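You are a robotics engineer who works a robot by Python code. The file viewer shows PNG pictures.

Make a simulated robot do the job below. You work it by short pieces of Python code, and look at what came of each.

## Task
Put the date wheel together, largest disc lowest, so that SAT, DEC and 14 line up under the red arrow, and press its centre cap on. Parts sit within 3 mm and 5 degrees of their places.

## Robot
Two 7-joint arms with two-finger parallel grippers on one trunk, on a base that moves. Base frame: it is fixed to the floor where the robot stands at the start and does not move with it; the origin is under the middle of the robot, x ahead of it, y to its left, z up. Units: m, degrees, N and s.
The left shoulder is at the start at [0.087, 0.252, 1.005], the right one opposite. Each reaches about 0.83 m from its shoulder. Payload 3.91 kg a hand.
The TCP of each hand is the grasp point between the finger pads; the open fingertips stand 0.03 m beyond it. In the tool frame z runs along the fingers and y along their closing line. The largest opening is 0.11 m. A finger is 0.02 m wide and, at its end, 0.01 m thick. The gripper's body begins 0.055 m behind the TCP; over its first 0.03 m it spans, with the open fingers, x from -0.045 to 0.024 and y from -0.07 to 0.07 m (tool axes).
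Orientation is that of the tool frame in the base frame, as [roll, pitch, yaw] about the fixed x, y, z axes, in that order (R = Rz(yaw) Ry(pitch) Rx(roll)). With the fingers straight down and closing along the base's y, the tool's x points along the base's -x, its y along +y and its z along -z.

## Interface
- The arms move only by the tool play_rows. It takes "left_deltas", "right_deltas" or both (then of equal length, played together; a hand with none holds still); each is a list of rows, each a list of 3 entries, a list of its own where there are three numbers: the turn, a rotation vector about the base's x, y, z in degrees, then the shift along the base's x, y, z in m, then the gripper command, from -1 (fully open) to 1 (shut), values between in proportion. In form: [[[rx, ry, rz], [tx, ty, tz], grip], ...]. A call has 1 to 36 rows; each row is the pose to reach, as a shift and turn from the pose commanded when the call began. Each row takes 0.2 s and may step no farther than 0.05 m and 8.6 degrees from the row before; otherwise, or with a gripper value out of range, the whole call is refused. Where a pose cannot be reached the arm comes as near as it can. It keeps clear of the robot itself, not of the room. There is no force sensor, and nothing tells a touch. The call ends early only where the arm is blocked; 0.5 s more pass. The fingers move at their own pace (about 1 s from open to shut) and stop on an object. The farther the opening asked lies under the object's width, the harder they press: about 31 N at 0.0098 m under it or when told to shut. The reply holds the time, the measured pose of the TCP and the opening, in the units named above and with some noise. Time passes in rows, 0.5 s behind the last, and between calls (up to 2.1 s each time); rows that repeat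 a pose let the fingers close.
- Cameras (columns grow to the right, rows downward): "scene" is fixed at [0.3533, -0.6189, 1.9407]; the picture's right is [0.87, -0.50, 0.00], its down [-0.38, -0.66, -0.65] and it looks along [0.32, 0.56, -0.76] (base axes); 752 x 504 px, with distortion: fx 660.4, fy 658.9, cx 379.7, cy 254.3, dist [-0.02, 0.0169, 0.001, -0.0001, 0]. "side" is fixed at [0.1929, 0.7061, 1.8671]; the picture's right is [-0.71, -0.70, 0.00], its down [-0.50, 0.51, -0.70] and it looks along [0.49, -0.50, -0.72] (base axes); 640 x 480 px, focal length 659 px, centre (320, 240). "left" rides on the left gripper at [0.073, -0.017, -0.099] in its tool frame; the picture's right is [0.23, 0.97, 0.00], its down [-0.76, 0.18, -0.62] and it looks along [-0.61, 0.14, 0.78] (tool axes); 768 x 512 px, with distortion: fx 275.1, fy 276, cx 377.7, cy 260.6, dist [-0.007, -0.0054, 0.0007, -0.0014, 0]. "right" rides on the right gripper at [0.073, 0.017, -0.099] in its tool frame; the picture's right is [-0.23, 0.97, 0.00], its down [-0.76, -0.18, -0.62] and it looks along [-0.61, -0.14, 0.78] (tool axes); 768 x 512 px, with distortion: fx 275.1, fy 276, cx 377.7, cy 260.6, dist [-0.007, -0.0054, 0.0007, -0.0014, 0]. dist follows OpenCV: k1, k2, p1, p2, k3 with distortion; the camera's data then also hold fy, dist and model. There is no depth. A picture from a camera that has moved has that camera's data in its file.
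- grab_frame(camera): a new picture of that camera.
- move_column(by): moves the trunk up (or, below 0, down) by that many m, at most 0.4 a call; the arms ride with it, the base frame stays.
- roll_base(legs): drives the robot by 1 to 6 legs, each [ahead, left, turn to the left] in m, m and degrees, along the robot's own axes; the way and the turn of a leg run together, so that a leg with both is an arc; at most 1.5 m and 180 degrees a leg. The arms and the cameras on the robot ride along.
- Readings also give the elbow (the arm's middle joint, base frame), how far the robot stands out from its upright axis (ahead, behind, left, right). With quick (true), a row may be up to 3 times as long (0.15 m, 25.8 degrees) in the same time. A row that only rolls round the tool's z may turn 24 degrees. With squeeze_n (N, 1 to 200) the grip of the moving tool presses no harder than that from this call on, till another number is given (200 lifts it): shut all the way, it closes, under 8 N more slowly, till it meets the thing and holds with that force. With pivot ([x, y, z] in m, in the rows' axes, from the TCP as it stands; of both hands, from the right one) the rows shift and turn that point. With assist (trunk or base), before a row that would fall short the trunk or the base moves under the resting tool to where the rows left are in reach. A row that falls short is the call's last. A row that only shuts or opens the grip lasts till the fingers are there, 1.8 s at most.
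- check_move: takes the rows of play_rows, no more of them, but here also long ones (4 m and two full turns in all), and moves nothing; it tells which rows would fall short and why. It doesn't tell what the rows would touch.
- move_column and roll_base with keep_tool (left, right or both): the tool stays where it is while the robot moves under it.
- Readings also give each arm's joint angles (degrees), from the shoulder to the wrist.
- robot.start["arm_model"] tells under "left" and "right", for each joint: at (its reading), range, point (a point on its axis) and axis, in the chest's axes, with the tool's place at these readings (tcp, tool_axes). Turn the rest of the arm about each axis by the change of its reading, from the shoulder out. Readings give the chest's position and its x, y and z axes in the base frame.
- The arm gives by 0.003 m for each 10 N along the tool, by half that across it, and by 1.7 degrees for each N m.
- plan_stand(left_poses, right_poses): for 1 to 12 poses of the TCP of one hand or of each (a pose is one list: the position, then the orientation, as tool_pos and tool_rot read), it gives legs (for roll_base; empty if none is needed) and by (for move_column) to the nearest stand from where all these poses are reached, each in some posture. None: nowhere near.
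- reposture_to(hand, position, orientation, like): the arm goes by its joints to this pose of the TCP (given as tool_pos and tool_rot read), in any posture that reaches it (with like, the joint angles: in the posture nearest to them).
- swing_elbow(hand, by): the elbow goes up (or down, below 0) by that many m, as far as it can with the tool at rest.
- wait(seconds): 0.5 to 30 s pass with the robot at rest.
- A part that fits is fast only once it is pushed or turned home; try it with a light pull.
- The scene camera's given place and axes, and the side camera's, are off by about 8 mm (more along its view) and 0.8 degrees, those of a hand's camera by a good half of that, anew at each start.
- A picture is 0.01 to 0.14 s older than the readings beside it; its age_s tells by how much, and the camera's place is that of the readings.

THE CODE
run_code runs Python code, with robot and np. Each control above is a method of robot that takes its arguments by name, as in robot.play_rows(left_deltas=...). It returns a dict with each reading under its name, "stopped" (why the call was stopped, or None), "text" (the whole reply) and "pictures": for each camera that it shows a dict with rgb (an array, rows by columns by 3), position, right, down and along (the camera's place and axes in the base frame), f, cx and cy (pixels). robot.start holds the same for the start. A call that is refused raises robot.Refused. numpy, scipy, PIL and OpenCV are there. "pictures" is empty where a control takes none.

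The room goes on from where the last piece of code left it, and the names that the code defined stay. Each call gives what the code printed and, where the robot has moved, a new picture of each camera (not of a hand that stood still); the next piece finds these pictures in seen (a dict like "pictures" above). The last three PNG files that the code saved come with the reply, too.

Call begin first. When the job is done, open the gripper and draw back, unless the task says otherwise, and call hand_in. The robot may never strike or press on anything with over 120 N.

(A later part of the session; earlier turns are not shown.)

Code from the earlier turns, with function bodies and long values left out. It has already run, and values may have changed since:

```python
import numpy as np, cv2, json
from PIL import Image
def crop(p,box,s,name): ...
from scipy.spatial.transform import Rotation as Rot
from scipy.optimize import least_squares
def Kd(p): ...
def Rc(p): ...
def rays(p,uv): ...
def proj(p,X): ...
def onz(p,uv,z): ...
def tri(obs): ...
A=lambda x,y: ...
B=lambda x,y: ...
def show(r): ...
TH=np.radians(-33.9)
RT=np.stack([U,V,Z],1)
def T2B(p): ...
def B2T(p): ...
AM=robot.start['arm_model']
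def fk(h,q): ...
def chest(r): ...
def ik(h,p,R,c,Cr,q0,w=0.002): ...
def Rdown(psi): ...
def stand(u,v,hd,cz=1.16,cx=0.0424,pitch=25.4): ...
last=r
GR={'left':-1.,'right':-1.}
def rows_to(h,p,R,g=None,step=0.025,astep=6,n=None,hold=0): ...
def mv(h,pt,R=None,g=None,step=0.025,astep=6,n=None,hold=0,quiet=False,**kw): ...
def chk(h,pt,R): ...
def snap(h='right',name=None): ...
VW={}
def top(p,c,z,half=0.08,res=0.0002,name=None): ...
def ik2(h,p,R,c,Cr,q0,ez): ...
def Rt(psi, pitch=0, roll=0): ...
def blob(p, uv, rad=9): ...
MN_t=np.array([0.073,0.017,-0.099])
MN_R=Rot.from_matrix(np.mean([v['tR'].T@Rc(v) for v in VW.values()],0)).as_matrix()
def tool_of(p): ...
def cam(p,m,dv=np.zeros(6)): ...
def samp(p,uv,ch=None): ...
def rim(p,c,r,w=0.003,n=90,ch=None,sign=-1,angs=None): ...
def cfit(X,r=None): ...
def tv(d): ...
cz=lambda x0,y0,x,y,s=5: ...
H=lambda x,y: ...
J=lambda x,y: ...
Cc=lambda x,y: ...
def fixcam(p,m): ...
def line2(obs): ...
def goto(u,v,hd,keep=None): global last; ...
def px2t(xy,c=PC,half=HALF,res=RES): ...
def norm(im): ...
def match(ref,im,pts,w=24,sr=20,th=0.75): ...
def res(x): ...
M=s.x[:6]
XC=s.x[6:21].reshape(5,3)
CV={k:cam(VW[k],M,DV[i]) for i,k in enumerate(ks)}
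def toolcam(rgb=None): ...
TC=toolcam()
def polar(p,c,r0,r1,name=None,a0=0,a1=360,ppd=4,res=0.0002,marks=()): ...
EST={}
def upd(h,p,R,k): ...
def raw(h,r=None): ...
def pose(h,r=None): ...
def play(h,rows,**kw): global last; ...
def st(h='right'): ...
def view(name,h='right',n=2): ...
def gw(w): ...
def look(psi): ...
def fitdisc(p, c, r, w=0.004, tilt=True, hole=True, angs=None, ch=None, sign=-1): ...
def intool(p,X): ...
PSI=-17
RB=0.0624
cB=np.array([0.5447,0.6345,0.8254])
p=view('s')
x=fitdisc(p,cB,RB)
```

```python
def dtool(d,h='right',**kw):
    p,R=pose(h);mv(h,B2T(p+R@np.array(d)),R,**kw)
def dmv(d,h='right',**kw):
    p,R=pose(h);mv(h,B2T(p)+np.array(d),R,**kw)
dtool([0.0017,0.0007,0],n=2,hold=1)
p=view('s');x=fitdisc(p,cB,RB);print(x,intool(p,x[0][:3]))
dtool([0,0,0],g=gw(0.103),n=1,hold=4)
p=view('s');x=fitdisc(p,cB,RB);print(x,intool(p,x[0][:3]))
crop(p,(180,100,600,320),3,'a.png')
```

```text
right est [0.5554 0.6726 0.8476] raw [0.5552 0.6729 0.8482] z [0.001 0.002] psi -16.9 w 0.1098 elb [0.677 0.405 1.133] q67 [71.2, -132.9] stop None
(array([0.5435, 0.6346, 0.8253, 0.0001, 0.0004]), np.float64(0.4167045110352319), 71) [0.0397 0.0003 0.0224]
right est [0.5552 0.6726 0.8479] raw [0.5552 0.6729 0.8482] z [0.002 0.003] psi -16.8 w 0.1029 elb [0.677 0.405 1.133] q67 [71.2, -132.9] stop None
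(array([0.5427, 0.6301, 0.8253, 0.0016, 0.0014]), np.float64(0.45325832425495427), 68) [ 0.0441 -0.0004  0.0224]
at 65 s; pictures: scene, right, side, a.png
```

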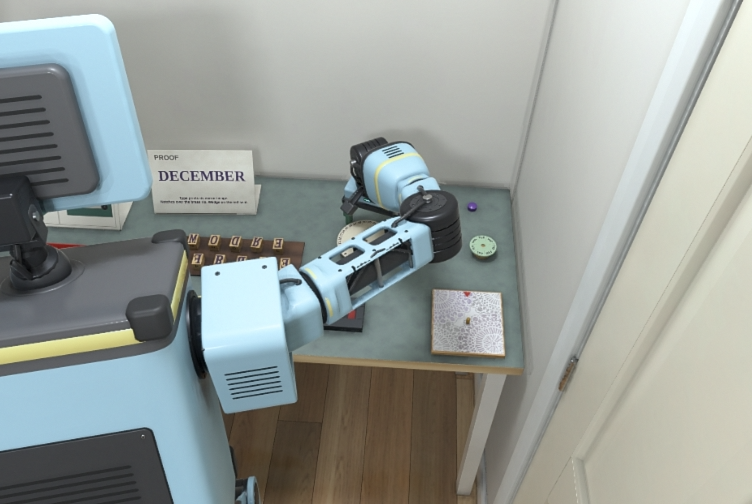

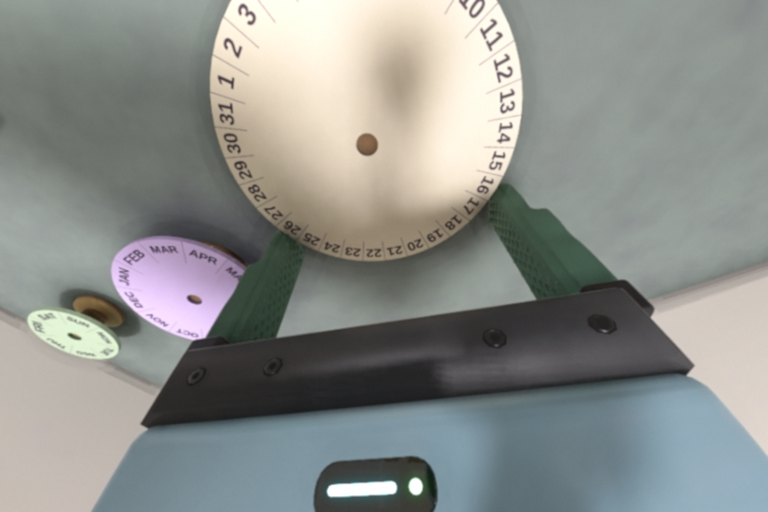

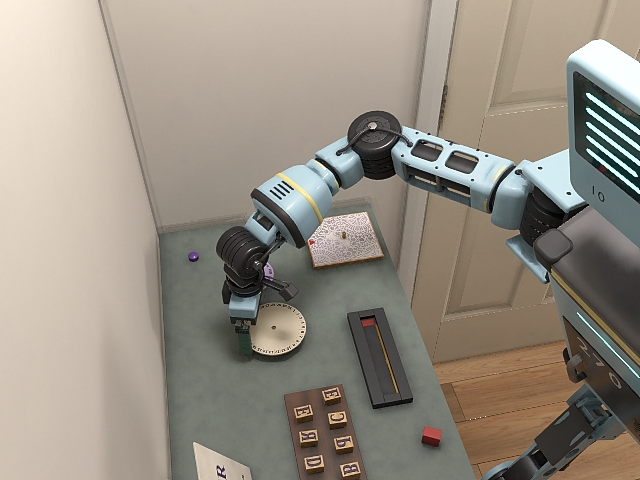

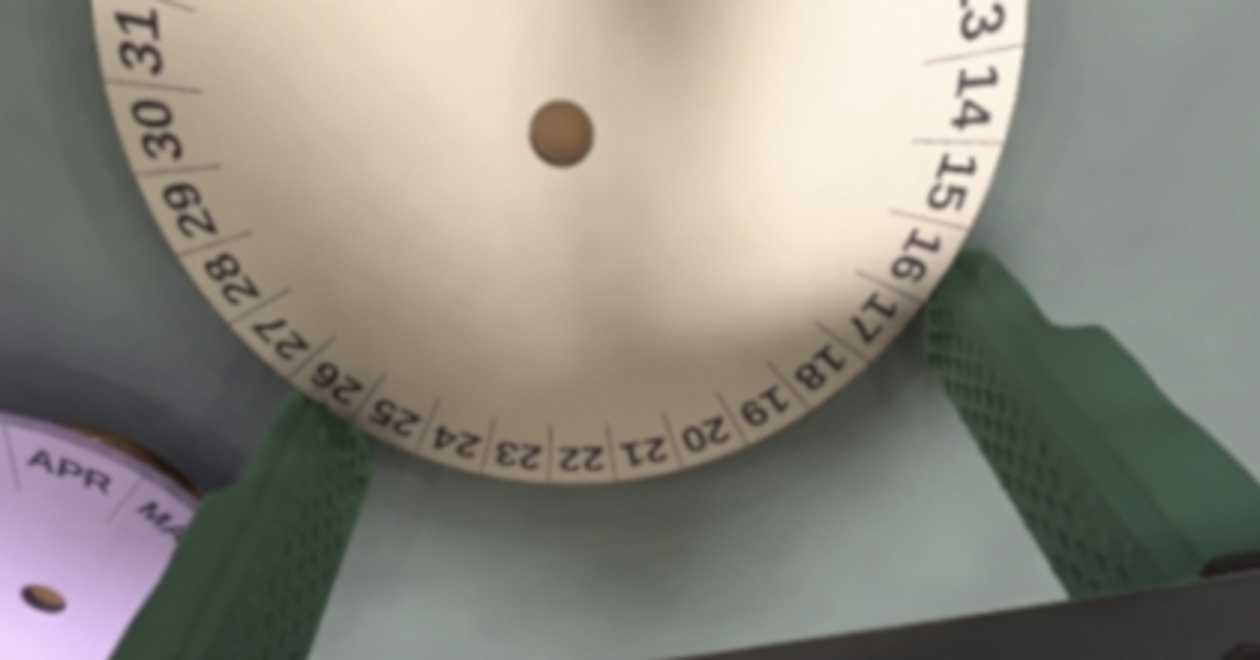

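```python
dtool([-0.006,0,0],g=-1,n=2,hold=2)
dmv([0,0,0.05],hold=1)
p=view('t');x=fitdisc(p,[0.5427,0.6301,0.8254],RB);print(x);cB=np.r_[x[0][:2],0.8254]
polar(p,cB,0.045,0.065,'a.png')
for uv,z in [((692,368),-0.055),((142,424),-0.055),((622,288),-0.055),((186,350),-0.055),((690,376),-0.055)]:
    r_=rays(TC,uv)[0];print('x=.024',TC['position']+r_*(0.024-TC['position'][0])/r_[0],'z=-.055',TC['position']+r_*(z-TC['position'][2])/r_[2])
print('tray',tv(dict(c=(174,90),g=(228,178),j=(213,29),e=(378,320))),tv(dict(c=(160,91),g=(219,178),j=(202,29),e=(364,266))))
top(CV['g'],(0.56,0.54),0.82,half=0.16,res=0.0004,name='b.png')
def Rp(az,th):
    # pinch pose: fingers point to azimuth az (table frame), th degrees down; tool y up
    a,t=np.radians([az,th]);z=np.array([np.cos(a)*np.cos(t),np.sin(a)*np.cos(t),-np.sin(t)]);x=np.array([-np.sin(a),np.cos(a),0]);return RT@np.stack([x,np.cross(z,x),z],1)
def allik(h,p,R,c,Cr,n=25,ez=None):
    lo,hi=np.array(AM[h]['range']).T;rg=np.random.default_rng(0);out=[]
    for i in range(n):
        q,e,pts=ik(h,T2B(p),R,c,Cr,rg.uniform(lo,hi),w=0.0005)
        if e<0.5: out.append((q,B2T(pts[3]),B2T(pts[5])))
    for q,e,w in sorted(out,key=lambda t:t[1][2]): print('  ',q.round(),e.round(2),w.round(2))
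c,Cr=chest(last)
print('pick');allik('right',[0.59,0.575,0.86],Rp(130,15),c,Cr)
print('place');allik('right',[0.735,0.368,0.825],Rp(63,4),c,Cr)
```

```text
right est [0.5569 0.6779 0.848 ] raw [0.5574 0.6772 0.8481] z [0.002 0.003] psi -16.8 w 0.1102 elb [0.674 0.409 1.135] q67 [71.3, -133.8] stop None
right est [0.557  0.6773 0.8984] raw [0.5571 0.6768 0.8988] z [0.002 0.003] psi -16.8 w 0.1102 elb [0.679 0.4   1.146] q67 [78.2, -133.4] stop None
(array([0.5428, 0.6303, 0.8263, 0.0035, 0.0008]), np.float64(0.3821267473849005), 67)
x=.024 [ 0.024   0.053  -0.0748] z=-.055 [-0.0188  0.0865 -0.055 ]
x=.024 [ 0.024  -0.0529 -0.0742] z=-.055 [-0.0166 -0.1048 -0.055 ]
x=.024 [ 0.024   0.0538 -0.0563] z=-.055 [ 0.0224  0.055  -0.055 ]
x=.024 [ 0.024  -0.0535 -0.0555] z=-.055 [ 0.0234 -0.0542 -0.055 ]
x=.024 [ 0.024   0.0517 -0.076 ] z=-.055 [-0.0238  0.0881 -0.055 ]
tray (array([0.5545, 0.5015, 0.8607]), [0.0177, 0.0154, 0.0131, 0.034]) (array([0.5567, 0.4761, 0.8073]), [0.0024, 0.0015, 0.0004, 0.0039])
pick
   [ 32.   6.  64. 102.  73. -96.  20.] [0.48 0.24 0.83] [0.71 0.43 0.91]
   [ 23.  11.  57. 102.  81. -86.  22.] [0.51 0.21 0.83] [0.71 0.43 0.91]
   [  14.   18.   50.  102.  -91.   74. -157.] [0.56 0.17 0.84] [0.71 0.43 0.91]
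   [  13.   19.   48.  102.  -89.   72. -157.] [0.57 0.17 0.85] [0.71 0.43 0.91]
   [  50.    1.   80.  102. -124.  114. -169.] [0.43 0.32 0.85] [0.71 0.43 0.91]
   [   2.   29.   40.  102.  -77.   57. -159.] [0.62 0.14 0.88] [0.71 0.43 0.91]
   [  -8.   41.   33.  102.  -61.   43. -166.] [0.68 0.13 0.94] [0.71 0.43 0.91]
   [ -9.  42.  33. 102. 121. -41.  13.] [0.68 0.13 0.94] [0.71 0.43 0.91]
   [-10.  43.  32. 102. 122. -40.  12.] [0.69 0.13 0.95] [0.71 0.43 0.91]
   [-16.  49.  30. 102. 135. -34.   4.] [0.71 0.13 0.98] [0.71 0.43 0.91]
   [-17.  51.  29. 102. 138. -33.   1.] [0.72 0.14 0.99] [0.71 0.43 0.91]
   [-24.  58.  27. 102. -23.  28. 167.] [0.74 0.15 1.02] [0.71 0.43 0.91]
   [ -44.   73.   30.  102. -154.  -29.  -52.] [0.76 0.2  1.1 ] [0.71 0.43 0.91]
   [ 130.  104. -146.  102.   34.   30.  121.] [0.76 0.21 1.11] [0.71 0.43 0.91]
   [ 109.   99. -132.  102.   47.   35.  112.] [0.76 0.23 1.14] [0.71 0.43 0.91]
   [  86.   97. -112.  102. -126.  -38.  -73.] [0.76 0.25 1.15] [0.71 0.43 0.91]
   [  81.   97. -108.  102.   55.   39.  107.] [0.76 0.25 1.15] [0.71 0.43 0.91]
   [  58.   97.  -87.  102. -121.  -41.  -76.] [0.75 0.26 1.16] [0.71 0.43 0.91]
   [  52.   97.  -82.  102. -120.  -42.  -77.] [0.75 0.26 1.16] [0.71 0.43 0.91]
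   [ 126.   36.  144.  102.  -67. -103.  -80.] [0.56 0.48 1.18] [0.71 0.43 0.91]
   [130.  39. 146. 102. 109.  98.  98.] [0.58 0.47 1.19] [0.71 0.43 0.91]
   [130.  39. 146. 102. 109.  98.  98.] [0.58 0.47 1.19] [0.71 0.43 0.91]
place
   [  26.  -20.   98.  117.  -98.   56. -169.] [0.34 0.16 0.83] [0.65 0.2  0.84]
   [  33.  -19.  105.  117. -101.   64. -170.] [0.34 0.2  0.83] [0.65 0.2  0.84]
   [  37.  -18.  108.  117. -103.   67. -171.] [0.34 0.21 0.83] [0.65 0.2  0.84]
   [  37.  -18.  108.  117. -103.   67. -171.] [0.34 0.21 0.83] [0.65 0.2  0.84]
   [   8.  -20.   80.  117.  -89.   38. -167.] [0.37 0.07 0.84] [0.65 0.2  0.84]
   [ 48. -13. 120. 117.  71. -80.   5.] [0.35 0.28 0.84] [0.65 0.2  0.84]
   [ -8. -15.  63. 117. 105. -21.   8.] [0.42 0.   0.87] [0.65 0.2  0.84]
   [ 62.  -3. 133. 117.  62. -96.  -1.] [0.38 0.35 0.87] [0.65 0.2  0.84]
   [-20.  -7.  52. 117. -34.   8. 154.] [ 0.47 -0.04  0.9 ] [0.65 0.2  0.84]
   [-21.  -6.  50. 117. -22.   7. 143.] [ 0.47 -0.04  0.91] [0.65 0.2  0.84]
   [ -24.   -4.   47.  117. -163.   -7.  -75.] [ 0.49 -0.05  0.92] [0.65 0.2  0.84]
   [ -26.   -2.   45.  117. -143.   -8.  -93.] [ 0.5  -0.06  0.93] [0.65 0.2  0.84]
   [-52.  37.  20. 117.  98.  56.  52.] [ 0.69 -0.    1.07] [0.65 0.2  0.84]
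   [ -64.   69.    7.  117.  -66.  -90. -118.] [0.76 0.15 1.12] [0.65 0.2  0.84]
   [  74.   90. -146.  117.  128.  109.   73.] [0.75 0.26 1.12] [0.65 0.2  0.84]
   [  74.   90. -145.  117.  128.  109.   73.] [0.75 0.26 1.12] [0.65 0.2  0.84]
   [  68.   90. -139.  117.  -52. -109. -107.] [0.75 0.26 1.12] [0.65 0.2  0.84]
   [  24.   90.  -95.  117.  -52. -109. -107.] [0.75 0.26 1.12] [0.65 0.2  0.84]
   [169.  90. 120. 117. 128. 109.  73.] [0.75 0.26 1.12] [0.65 0.2  0.84]
   [ 160.   90.  129.  117.  -52. -109. -107.] [0.75 0.26 1.12] [0.65 0.2  0.84]
   [158.  90. 130. 117. 128. 109.  73.] [0.75 0.26 1.12] [0.65 0.2  0.84]
at 67 s; pictures: scene, right, side, a.png, b.png
```

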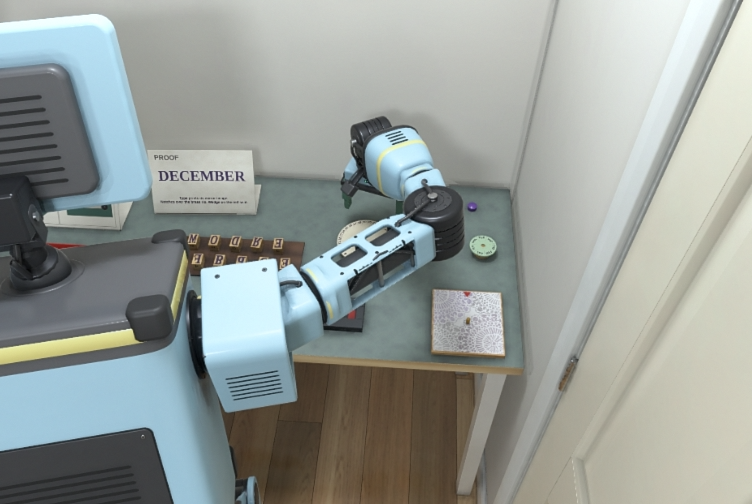

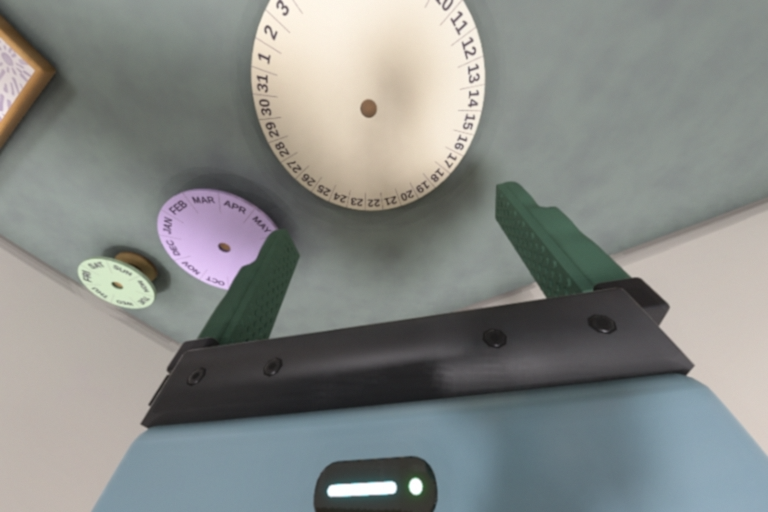

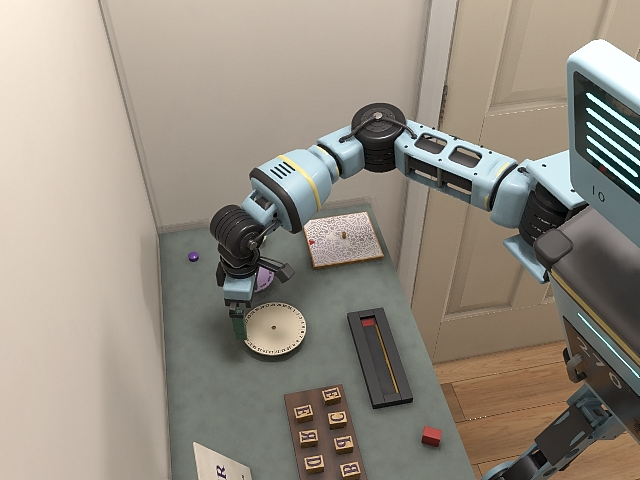

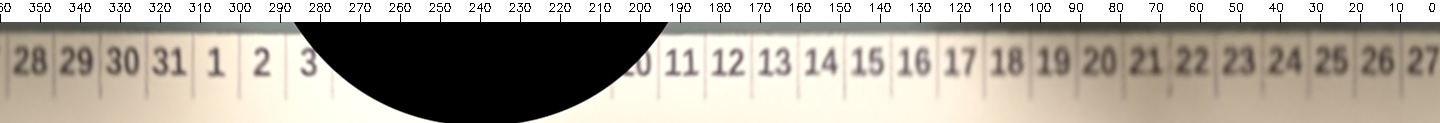

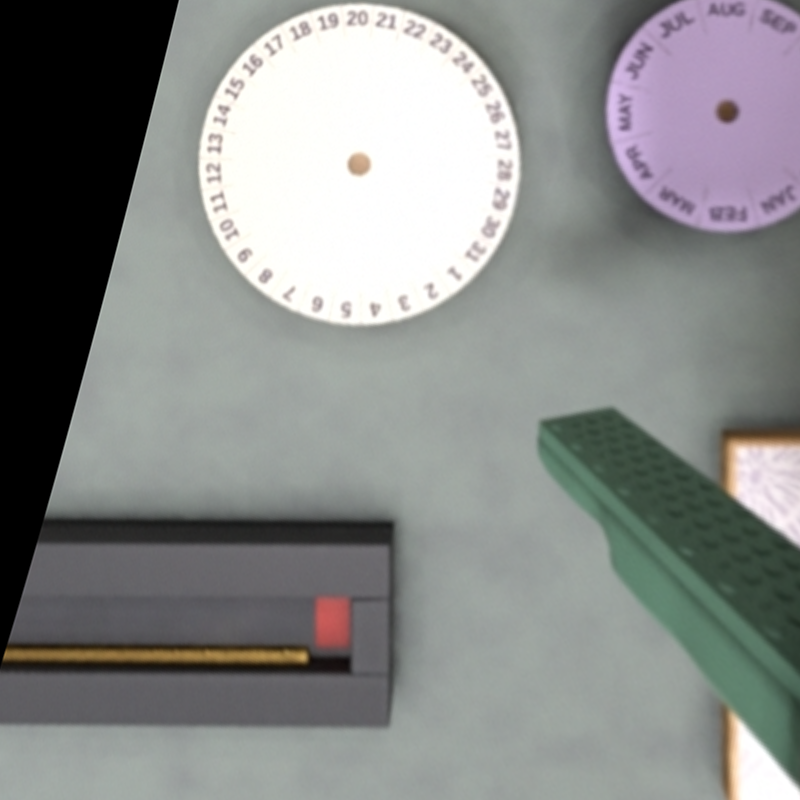

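```python
def Rp(az,th):
    # pinch pose: fingers point to azimuth az, th degrees down; tool y down, camera on the right
    a,t=np.radians([az,th]);z=np.array([np.cos(a)*np.cos(t),np.sin(a)*np.cos(t),-np.sin(t)]);x=np.array([np.sin(a),-np.cos(a),0]);return RT@np.stack([x,np.cross(z,x),z],1)
def sim(h,way,c,Cr,q,n=8):
    p0,R0=way[0]
    for p,R in way:
        rv=Rot.from_matrix(R@R0.T).as_rotvec();emax=0;um=-9
        for k in range(1,n+1):
            q,e,pts=ik(h,T2B(np.array(p0)+(np.array(p)-p0)*k/n),Rot.from_rotvec(rv*k/n).as_matrix()@R0,c,Cr,q,w=0.02);emax=max(e,emax);um=max(um,B2T(pts[3])[0])
        print('  ',np.round(p,2),q.round(),'err',round(emax,1),'elb',B2T(pts[3]).round(2),'umax',round(um,2));p0,R0=np.array(p),R
    return q
way=[([0.58,0.55,0.96],Rt(-225)),([0.58,0.58,0.95],Rp(135,50)),([0.59,0.58,0.93],Rp(135,15)),([0.595,0.578,0.86],Rp(135,15)),([0.6,0.56,0.92],Rp(135,5)),([0.68,0.46,0.92],Rp(100,4)),([0.744,0.365,0.90],Rp(70.6,4)),([0.744,0.365,0.825],Rp(70.6,4)),([0.73,0.32,0.825],Rp(70.6,4))]
for stn in [(0.24,0.0,-10),(0.20,0.0,0),(0.18,0.02,-20)]:
    c,Cr=stand(*stn);print(stn)
    for ez in (1.14,1.05):
        q,e,pts=ik2('right',T2B(way[0][0]),way[0][1],c,Cr,np.array([110,35,-90,70,-88,85,70.]),ez)
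        sim('right',way,c,Cr,q);print()
```

```text
(0.24, 0.0, -10)
   [0.58 0.55 0.96] [113.  35. -86.  76. -93.  92.  76.] err 0.0 elb [0.71 0.27 1.14] umax 0.71
   [0.58 0.58 0.95] [ 97.  49. -72.  86. -86.  56.  65.] err 0.0 elb [0.77 0.2  1.09] umax 0.77
   [0.59 0.58 0.93] [ 68.  49. -47.  84. -56.  35.  23.] err 0.0 elb [0.76 0.14 0.99] umax 0.78
   [0.6  0.58 0.86] [ 62.  44. -43.  75. -52.  38.  10.] err 0.0 elb [0.74 0.14 0.96] umax 0.76
   [0.6  0.56 0.92] [ 56.  46. -34.  83. -45.  38.   6.] err 0.0 elb [0.75 0.12 0.96] umax 0.75
   [0.68 0.46 0.92] [ 19.  60. -14. 114. -43.  -8.   8.] err 0.0 elb [ 0.78 -0.02  0.98] umax 0.78
   [0.74 0.36 0.9 ] [ -7.  54.   3. 126. -47. -36.   6.] err 0.0 elb [ 0.75 -0.11  0.97] umax 0.78
   [0.74 0.36 0.82] [ -3.  42.  -2. 114. -66. -27.  15.] err 0.0 elb [ 0.7  -0.11  0.92] umax 0.74
   [0.73 0.32 0.82] [-12.  39.   3. 119. -74. -27.  20.] err 0.0 elb [ 0.68 -0.15  0.93] umax 0.7

   [0.58 0.55 0.96] [  92.   28.  -49.   76. -119.  112.   71.] err 0.0 elb [0.68 0.28 1.05] umax 0.68
   [0.58 0.58 0.95] [  74.   35.  -30.   86. -110.   80.   62.] err 0.0 elb [0.71 0.21 0.98] umax 0.71
   [0.59 0.58 0.93] [ 54.  30. -11.  84. -89.  58.  33.] err 0.0 elb [0.69 0.15 0.91] umax 0.71
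   [0.6  0.58 0.86] [ 51.  26. -10.  75. -85.  57.  20.] err 0.0 elb [0.67 0.15 0.89] umax 0.68
   [0.6  0.56 0.92] [ 48.  27.  -4.  83. -79.  58.  20.] err 0.0 elb [0.67 0.13 0.89] umax 0.67
   [0.68 0.46 0.92] [  19.   24.   14.  114. -110.   33.   50.] err 0.0 elb [ 0.64 -0.01  0.85] umax 0.67
   [0.74 0.36 0.9 ] [  10.    1.   30.  126. -138.   30.   60.] err 0.0 elb [ 0.51 -0.05  0.82] umax 0.62
   [0.74 0.36 0.82] [   4.    7.   22.  114. -129.   12.   54.] err 0.0 elb [ 0.54 -0.09  0.84] umax 0.54
   [0.73 0.32 0.82] [  -6.    9.   21.  119. -126.    7.   54.] err 0.0 elb [ 0.53 -0.14  0.86] umax 0.54

(0.2, 0.0, 0)
   [0.58 0.55 0.96] [112.  56. -85.  87. -92.  92.  76.] err 0.0 elb [0.71 0.27 1.14] umax 0.71
   [0.58 0.58 0.95] [ 97.  70. -75.  92. -78.  51.  60.] err 0.0 elb [0.75 0.2  1.11] umax 0.75
   [0.59 0.58 0.93] [ 60.  70. -49.  88. -25.  31.   1.] err 0.0 elb [0.76 0.15 1.05] umax 0.76
   [0.6  0.58 0.86] [ 54.  64. -46.  79. -22.  35. -10.] err 0.0 elb [0.74 0.16 1.01] umax 0.76
   [0.6  0.56 0.92] [ 44.  67. -34.  86. -10.  37. -17.] err 0.0 elb [0.75 0.13 1.02] umax 0.75
   [0.68 0.46 0.92] [-12.  53.  21. 114.   1.   4. -36.] err 0.0 elb [ 0.73 -0.03  0.98] umax 0.76
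   [0.74 0.36 0.9 ] [-16.  25.  34. 124.  -8. -13. -42.] err 0.0 elb [ 0.61 -0.11  0.91] umax 0.71
   [0.74 0.36 0.82] [-10.  18.  30. 112. -13.  -1. -46.] err 0.0 elb [ 0.57 -0.1   0.88] umax 0.6
   [0.73 0.32 0.82] [-17.  13.  32. 117. -14.   3. -46.] err 0.0 elb [ 0.54 -0.14  0.9 ] umax 0.57

   [0.58 0.55 0.96] [  85.   48.  -43.   87. -113.  111.   72.] err 0.0 elb [0.68 0.28 1.05] umax 0.68
   [0.58 0.58 0.95] [ 62.  55. -22.  92. -99.  74.  61.] err 0.0 elb [0.72 0.2  1.01] umax 0.72
   [0.59 0.58 0.93] [ 40.  44.   2.  88. -76.  55.  29.] err 0.0 elb [0.68 0.15 0.93] umax 0.72
   [0.6  0.58 0.86] [ 38.  39.   2.  79. -74.  56.  17.] err 0.0 elb [0.66 0.15 0.91] umax 0.68
   [0.6  0.56 0.92] [ 34.  38.  10.  86. -67.  57.  17.] err 0.0 elb [0.66 0.13 0.9 ] umax 0.66
   [0.68 0.46 0.92] [  2.  32.  29. 114. -89.  25.  40.] err 0.0 elb [ 0.64 -0.02  0.89] umax 0.66
   [0.74 0.36 0.9 ] [  -0.    7.   44.  124. -126.   25.   60.] err 0.0 elb [ 0.51 -0.06  0.85] umax 0.63
   [0.74 0.36 0.82] [  -9.   16.   31.  112. -114.    3.   53.] err 0.0 elb [ 0.56 -0.09  0.88] umax 0.56
   [0.73 0.32 0.82] [ -20.   18.   29.  117. -113.   -7.   56.] err 0.0 elb [ 0.57 -0.14  0.91] umax 0.57

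(0.18, 0.02, -20)
   [0.58 0.55 0.96] [113.  24. -85.  63. -94.  92.  63.] err 0.0 elb [0.65 0.25 1.14] umax 0.65
   [0.58 0.58 0.95] [ 98.  37. -69.  71. -83.  62.  51.] err 0.0 elb [0.7  0.19 1.08] umax 0.7
   [0.59 0.58 0.93] [ 75.  36. -46.  67. -57.  50.  16.] err 0.0 elb [0.68 0.14 0.99] umax 0.7
   [0.6  0.58 0.86] [ 71.  31. -43.  57. -55.  53.   4.] err 0.0 elb [0.66 0.15 0.96] umax 0.68
   [0.6  0.56 0.92] [ 67.  35. -37.  66. -49.  52.   4.] err 0.0 elb [0.67 0.12 0.96] umax 0.67
   [0.68 0.46 0.92] [ 39.  56. -27. 102. -49.   5.  14.] err 0.0 elb [ 0.71 -0.03  0.96] umax 0.71
   [0.74 0.36 0.9 ] [ 14.  62. -16. 116. -48. -30.  14.] err 0.0 elb [ 0.71 -0.11  0.99] umax 0.71
   [0.74 0.36 0.82] [ 14.  49. -15. 104. -69. -21.  24.] err 0.0 elb [ 0.66 -0.11  0.93] umax 0.71
   [0.73 0.32 0.82] [  2.  50.  -9. 110. -75. -24.  30.] err 0.0 elb [ 0.66 -0.15  0.94] umax 0.66

   [0.58 0.55 0.96] [  93.   15.  -43.   63. -131.  113.   55.] err 0.0 elb [0.61 0.26 1.05] umax 0.61
   [0.58 0.58 0.95] [  78.   20.  -23.   71. -117.   88.   47.] err 0.0 elb [0.63 0.21 0.98] umax 0.63
   [0.59 0.58 0.93] [ 65.  16.  -4.  67. -96.  74.  22.] err 0.0 elb [0.6  0.17 0.92] umax 0.63
   [0.6  0.58 0.86] [ 63.  14.  -3.  57. -94.  72.  10.] err 0.0 elb [0.59 0.17 0.91] umax 0.6
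   [0.6  0.56 0.92] [ 60.  14.   2.  66. -88.  74.  14.] err 0.0 elb [0.59 0.16 0.9 ] umax 0.59
   [0.68 0.46 0.92] [  34.   13.   16.  102. -106.   51.   35.] err 0.0 elb [0.54 0.03 0.84] umax 0.58
   [0.74 0.36 0.9 ] [  22.    1.   29.  116. -128.   39.   46.] err 0.0 elb [ 0.46 -0.01  0.82] umax 0.54
   [0.74 0.36 0.82] [  18.    4.   25.  104. -111.   27.   28.] err 0.0 elb [ 0.47 -0.03  0.82] umax 0.47
   [0.73 0.32 0.82] [  11.    3.   27.  110. -105.   28.   26.] err 0.0 elb [ 0.45 -0.08  0.82] umax 0.46
at 67 s; pictures: none, as the robot has not moved
```

```python
mv('right',[0.57,0.60,0.96],Rt(-120),astep=8)
mv('right',[0.58,0.55,0.96],Rt(-225),astep=8)
def goto(u,v,hd,keep=None):
    global last
    x,y,h=last['robot x, y, heading'];d=T2B([u,v,0])[:2]-[x,y];dh=(np.degrees(TH)+90+hd)-h
    a=np.radians(h+dh/2);leg=[float(d@[np.cos(a),np.sin(a)]),float(d@[-np.sin(a),np.cos(a)]),float(dh)];print(leg)
    last=robot.roll_base(legs=[leg],**({'keep_tool':keep} if keep else {}))
    for k in EST: EST[k]=raw(k)
    x,y,h=last['robot x, y, heading'];print(B2T([x,y,0]),h-np.degrees(TH)-90,last['stopped']);st('right');st('left')
goto(0.20,0.02,-20,'right')
print(last['right_joint angles'])
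```

```text
right est [0.5706 0.5996 0.9608] raw [0.5712 0.5991 0.9617] z [-0.003  0.006] psi -120.2 w 0.1102 elb [0.725 0.334 1.155] q67 [88.6, -23.9] stop None
right est [0.5797 0.5502 0.9594] raw [0.5794 0.5504 0.9589] z [ 0.    -0.001] psi -225.0 w 0.1102 elb [0.744 0.288 1.149] q67 [90.3, 83.1] stop None
[-0.03690767632598792, -0.0040291514676421775, -34.699999999999996]
[0.2029 0.0224 0.    ] -20.0 None
right est [0.5793 0.5502 0.959 ] raw [0.5793 0.5502 0.959 ] z [-0.005  0.   ] psi -225.0 w 0.1102 elb [0.668 0.254 1.154] q67 [89.0, 67.3] stop None
left est [0.1514 0.5984 1.2392] raw [0.1514 0.5984 1.2392] z [-0.  0.] psi -20.0 w 0.11 elb [-0.086  0.461  1.287] q67 [115.5, -134.0] stop None
[116.4, 23.6, -91.8, 65.7, -88.5, 89.0, 67.3]
at 78 s; pictures: scene, right, left, side
```

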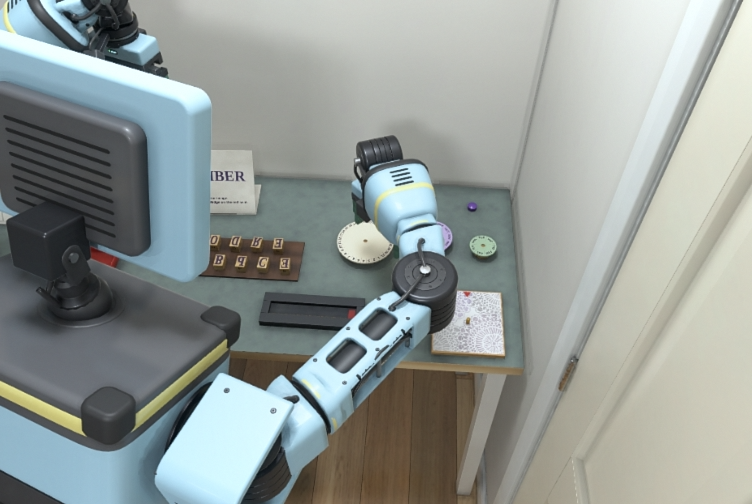

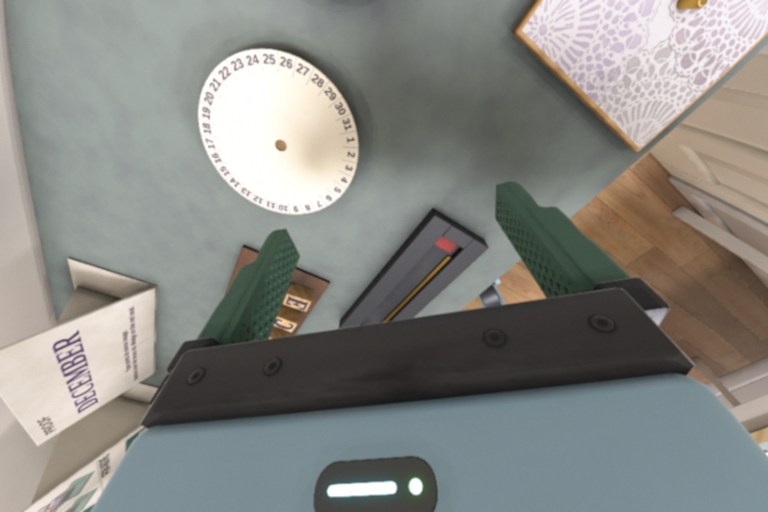

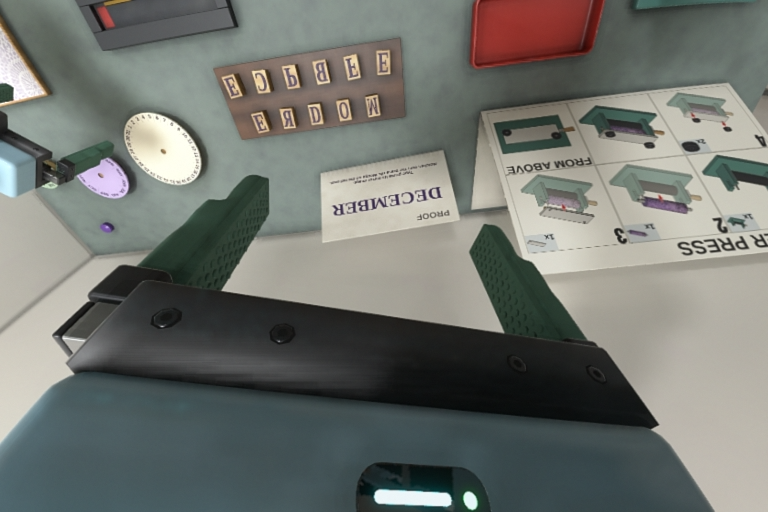

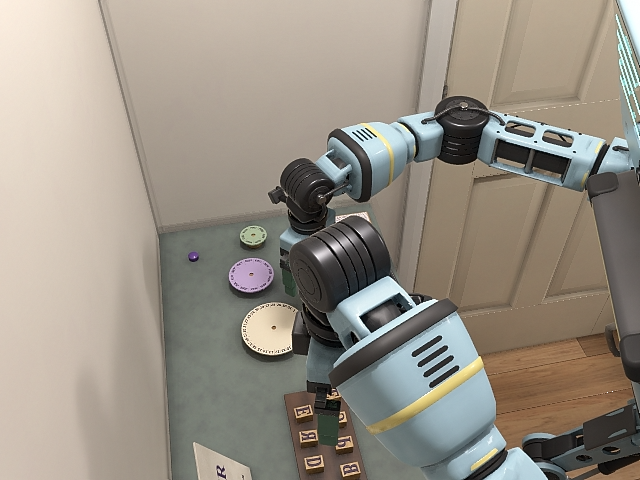

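```python
mv('right',[0.59,0.57,0.96],Rp(135,55),astep=5)
def elbow(h,by):
    global last
    last=robot.swing_elbow(hand=h,by=by);upd(h,*raw(h),0.5);st(h);print(last[h+'_joint angles'])
elbow('right',-0.12)
mv('right',[0.61,0.565,0.95],Rp(135,15),astep=5);print(last['right_joint angles'])
c,Cr=chest(last);ql=np.array(last['left_joint angles'])
sim('left',[([0.15,0.6,1.24],Rt(-20)),([0.40,0.50,1.02],Rt(-50,25)),([0.42,0.52,0.97],Rt(-50,25)),([0.55,0.50,1.0],Rt(-80,25)),([0.60,0.50,1.0],Rt(-90,25))],c,Cr,ql)
```

```text
right est [0.5899 0.5699 0.9602] raw [0.5894 0.5697 0.9609] z [-0.405  0.405] psi -225.0 w 0.1102 elb [0.727 0.19  1.107] q67 [62.6, 57.8] stop None
right est [0.589  0.5703 0.9599] raw [0.5882 0.5707 0.9596] z [-0.406  0.404] psi -225.0 w 0.1102 elb [0.657 0.212 0.989] q67 [91.3, 53.0] stop None
[80.2, 21.5, -27.4, 75.8, -117.0, 91.3, 53.0]
right est [0.6102 0.5652 0.9502] raw [0.6107 0.5657 0.9507] z [-0.683  0.683] psi -225.0 w 0.1102 elb [0.632 0.16  0.916] q67 [72.7, 28.5] stop None
[62.5, 19.0, -5.8, 75.3, -94.4, 72.7, 28.5]
   [0.15 0.6  1.24] [ 146.   36.  -88.   76.  -70.  114. -135.] err 0.0 elb [-0.09  0.46  1.3 ] umax -0.09
   [0.4  0.5  1.02] [ 126.   17.  -94.  101. -102.   72. -123.] err 0.0 elb [0.03 0.49 1.21] umax 0.03
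   [0.42 0.52 0.97] [ 121.   14.  -98.   94. -106.   68. -125.] err 0.0 elb [0.05 0.49 1.18] umax 0.05
   [0.55 0.5  1.  ] [ 118.   -7.  -90.   61.  -91.   66. -171.] err 0.0 elb [0.16 0.45 1.17] umax 0.16
   [0.6 0.5 1. ] [ 121.  -13.  -96.   57.  -90.   58. -171.] err 39.2 elb [0.19 0.43 1.18] umax 0.19
at 84 s; pictures: scene, right, side
```

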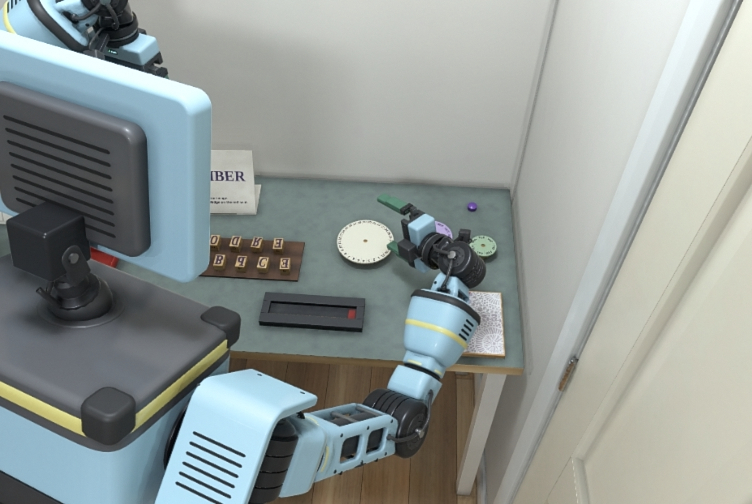

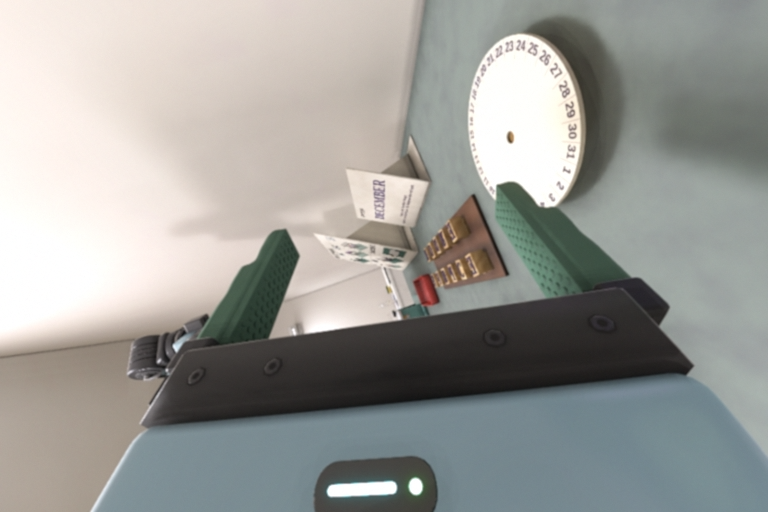

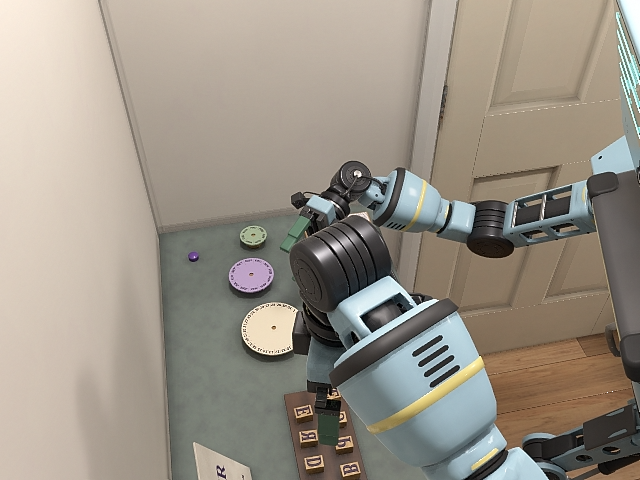

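```python
elbow('right',0.05)
mv('left',[0.36,0.52,1.05],Rt(-50,25))
mv('left',[0.41,0.53,0.905],Rt(-50,48))
pl=robot.grab_frame(camera='left')['pictures']['left']
uv=proj(pl,T2B(cB))[0].astype(int);crop(pl,(uv[0]-110,uv[1]-70,uv[0]+110,uv[1]+70),5,'a.png')
```

```text
right est [0.6105 0.5655 0.9503] raw [0.6107 0.5658 0.9504] z [-0.682  0.683] psi -225.1 w 0.1102 elb [0.698 0.132 0.962] q67 [54.6, 26.0] stop None
[68.7, 34.9, -32.3, 75.2, -70.8, 54.6, 26.0]
left est [0.3601 0.5189 1.0493] raw [0.3603 0.5179 1.0486] z [0.325 0.271] psi -50.0 w 0.11 elb [-0.009  0.492  1.228] q67 [71.8, -126.7] stop None
left est [0.4107 0.5298 0.9052] raw [0.4115 0.5296 0.9055] z [0.569 0.478] psi -50.0 w 0.11 elb [0.01  0.495 1.112] q67 [56.2, -102.6] stop None
at 90 s; pictures: scene, left, side, a.png
```

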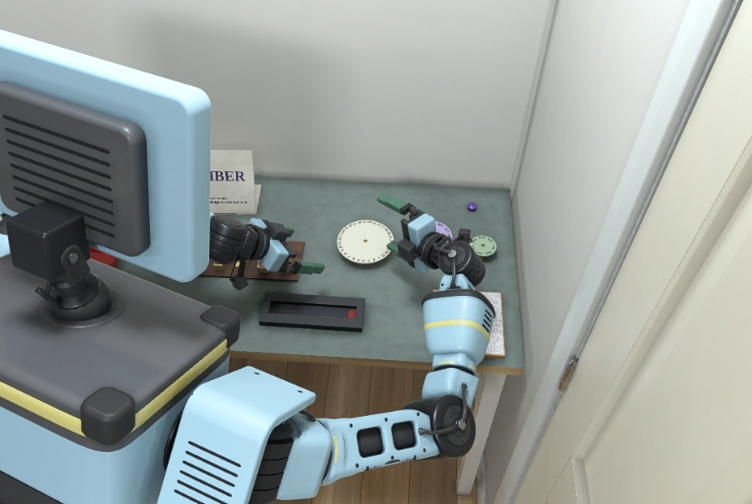

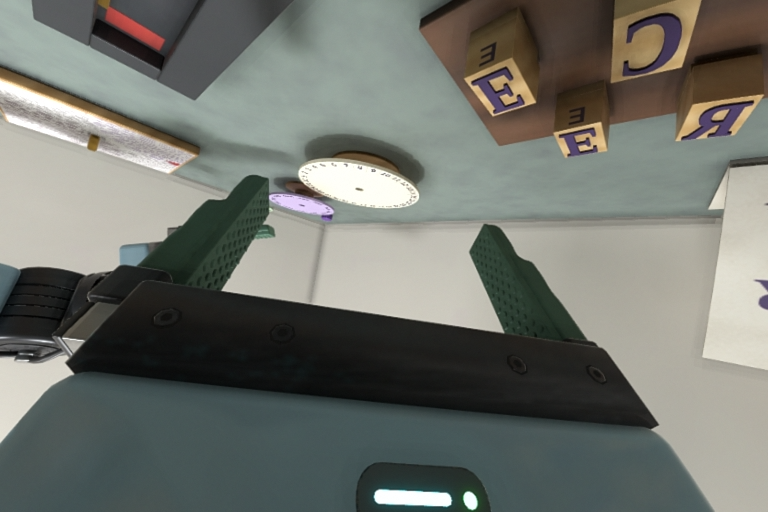

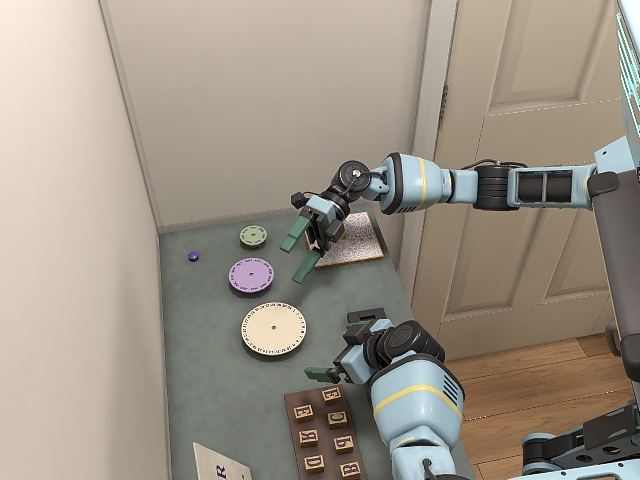

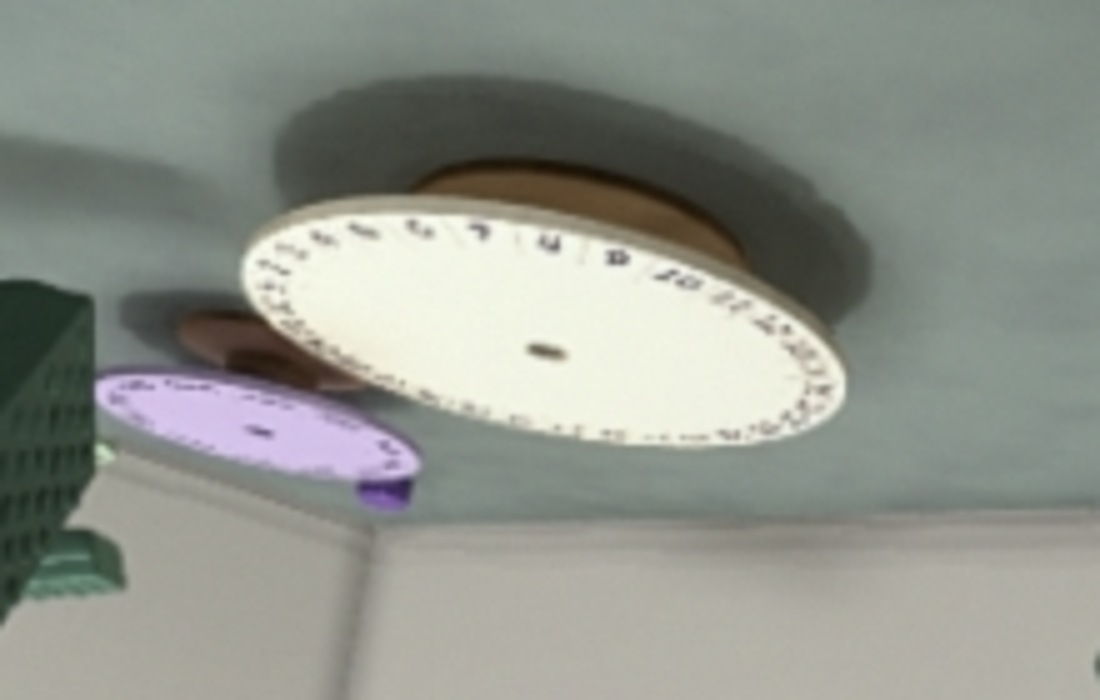

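```python
mv('left',[0.425,0.51,0.905],Rt(-62,48))
AZ=135;dirv=lambda a:np.array([np.cos(np.radians(a)),np.sin(np.radians(a)),0])
Rm=np.r_[cB[:2],0.8224]-RB*dirv(AZ)
def at(Xt,loc,R): return np.array(Xt)-RT.T@R@np.array(loc)
R15=Rp(AZ,15);pin_in=at(Rm,[0,0.033,0.013],R15);print(pin_in)
pre=pin_in-0.031*dirv(AZ)
mv('right',pre+[0,0,0.03],R15,g=gw(0.07),step=0.015,hold=2)
mv('right',pre+[0,0,0.004],R15,step=0.006,hold=2)
p=view('u')
def both(X=None,s=4,w=140,h=90):
    pl=robot.grab_frame(camera='left')['pictures']['left'];uv=proj(pl,T2B(Rm if X is None else X))[0].astype(int)
    im=Image.fromarray(pl['rgb']).crop((uv[0]-w,uv[1]-h,uv[0]+w,uv[1]+h)).resize((2*w*s,2*h*s),Image.BICUBIC).rotate(180);im.save('a.png')
    pr=robot.grab_frame(camera='right')['pictures']['right']
    Image.fromarray(pr['rgb']).crop((280,0,600,340)).resize((960,1020),Image.BICUBIC).rotate(-90,expand=True).save('b.png');return pl,pr
both();
```

```text
left est [0.4248 0.5099 0.9051] raw [0.4241 0.5094 0.9052] z [0.656 0.349] psi -62.0 w 0.11 elb [0.01  0.494 1.119] q67 [46.3, -111.7] stop None
[0.5898 0.5834 0.8576]
right est [0.6119 0.5611 0.8873] raw [0.6122 0.5608 0.887 ] z [-0.683  0.683] psi -225.0 w 0.0701 elb [0.685 0.128 0.943] q67 [54.4, 15.4] stop None
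right est [0.6119 0.5614 0.8618] raw [0.6124 0.5614 0.8624] z [-0.683  0.683] psi -225.0 w 0.0701 elb [0.673 0.131 0.935] q67 [55.1, 10.7] stop None
at 94 s; pictures: scene, right, left, side, a.png, b.png
```

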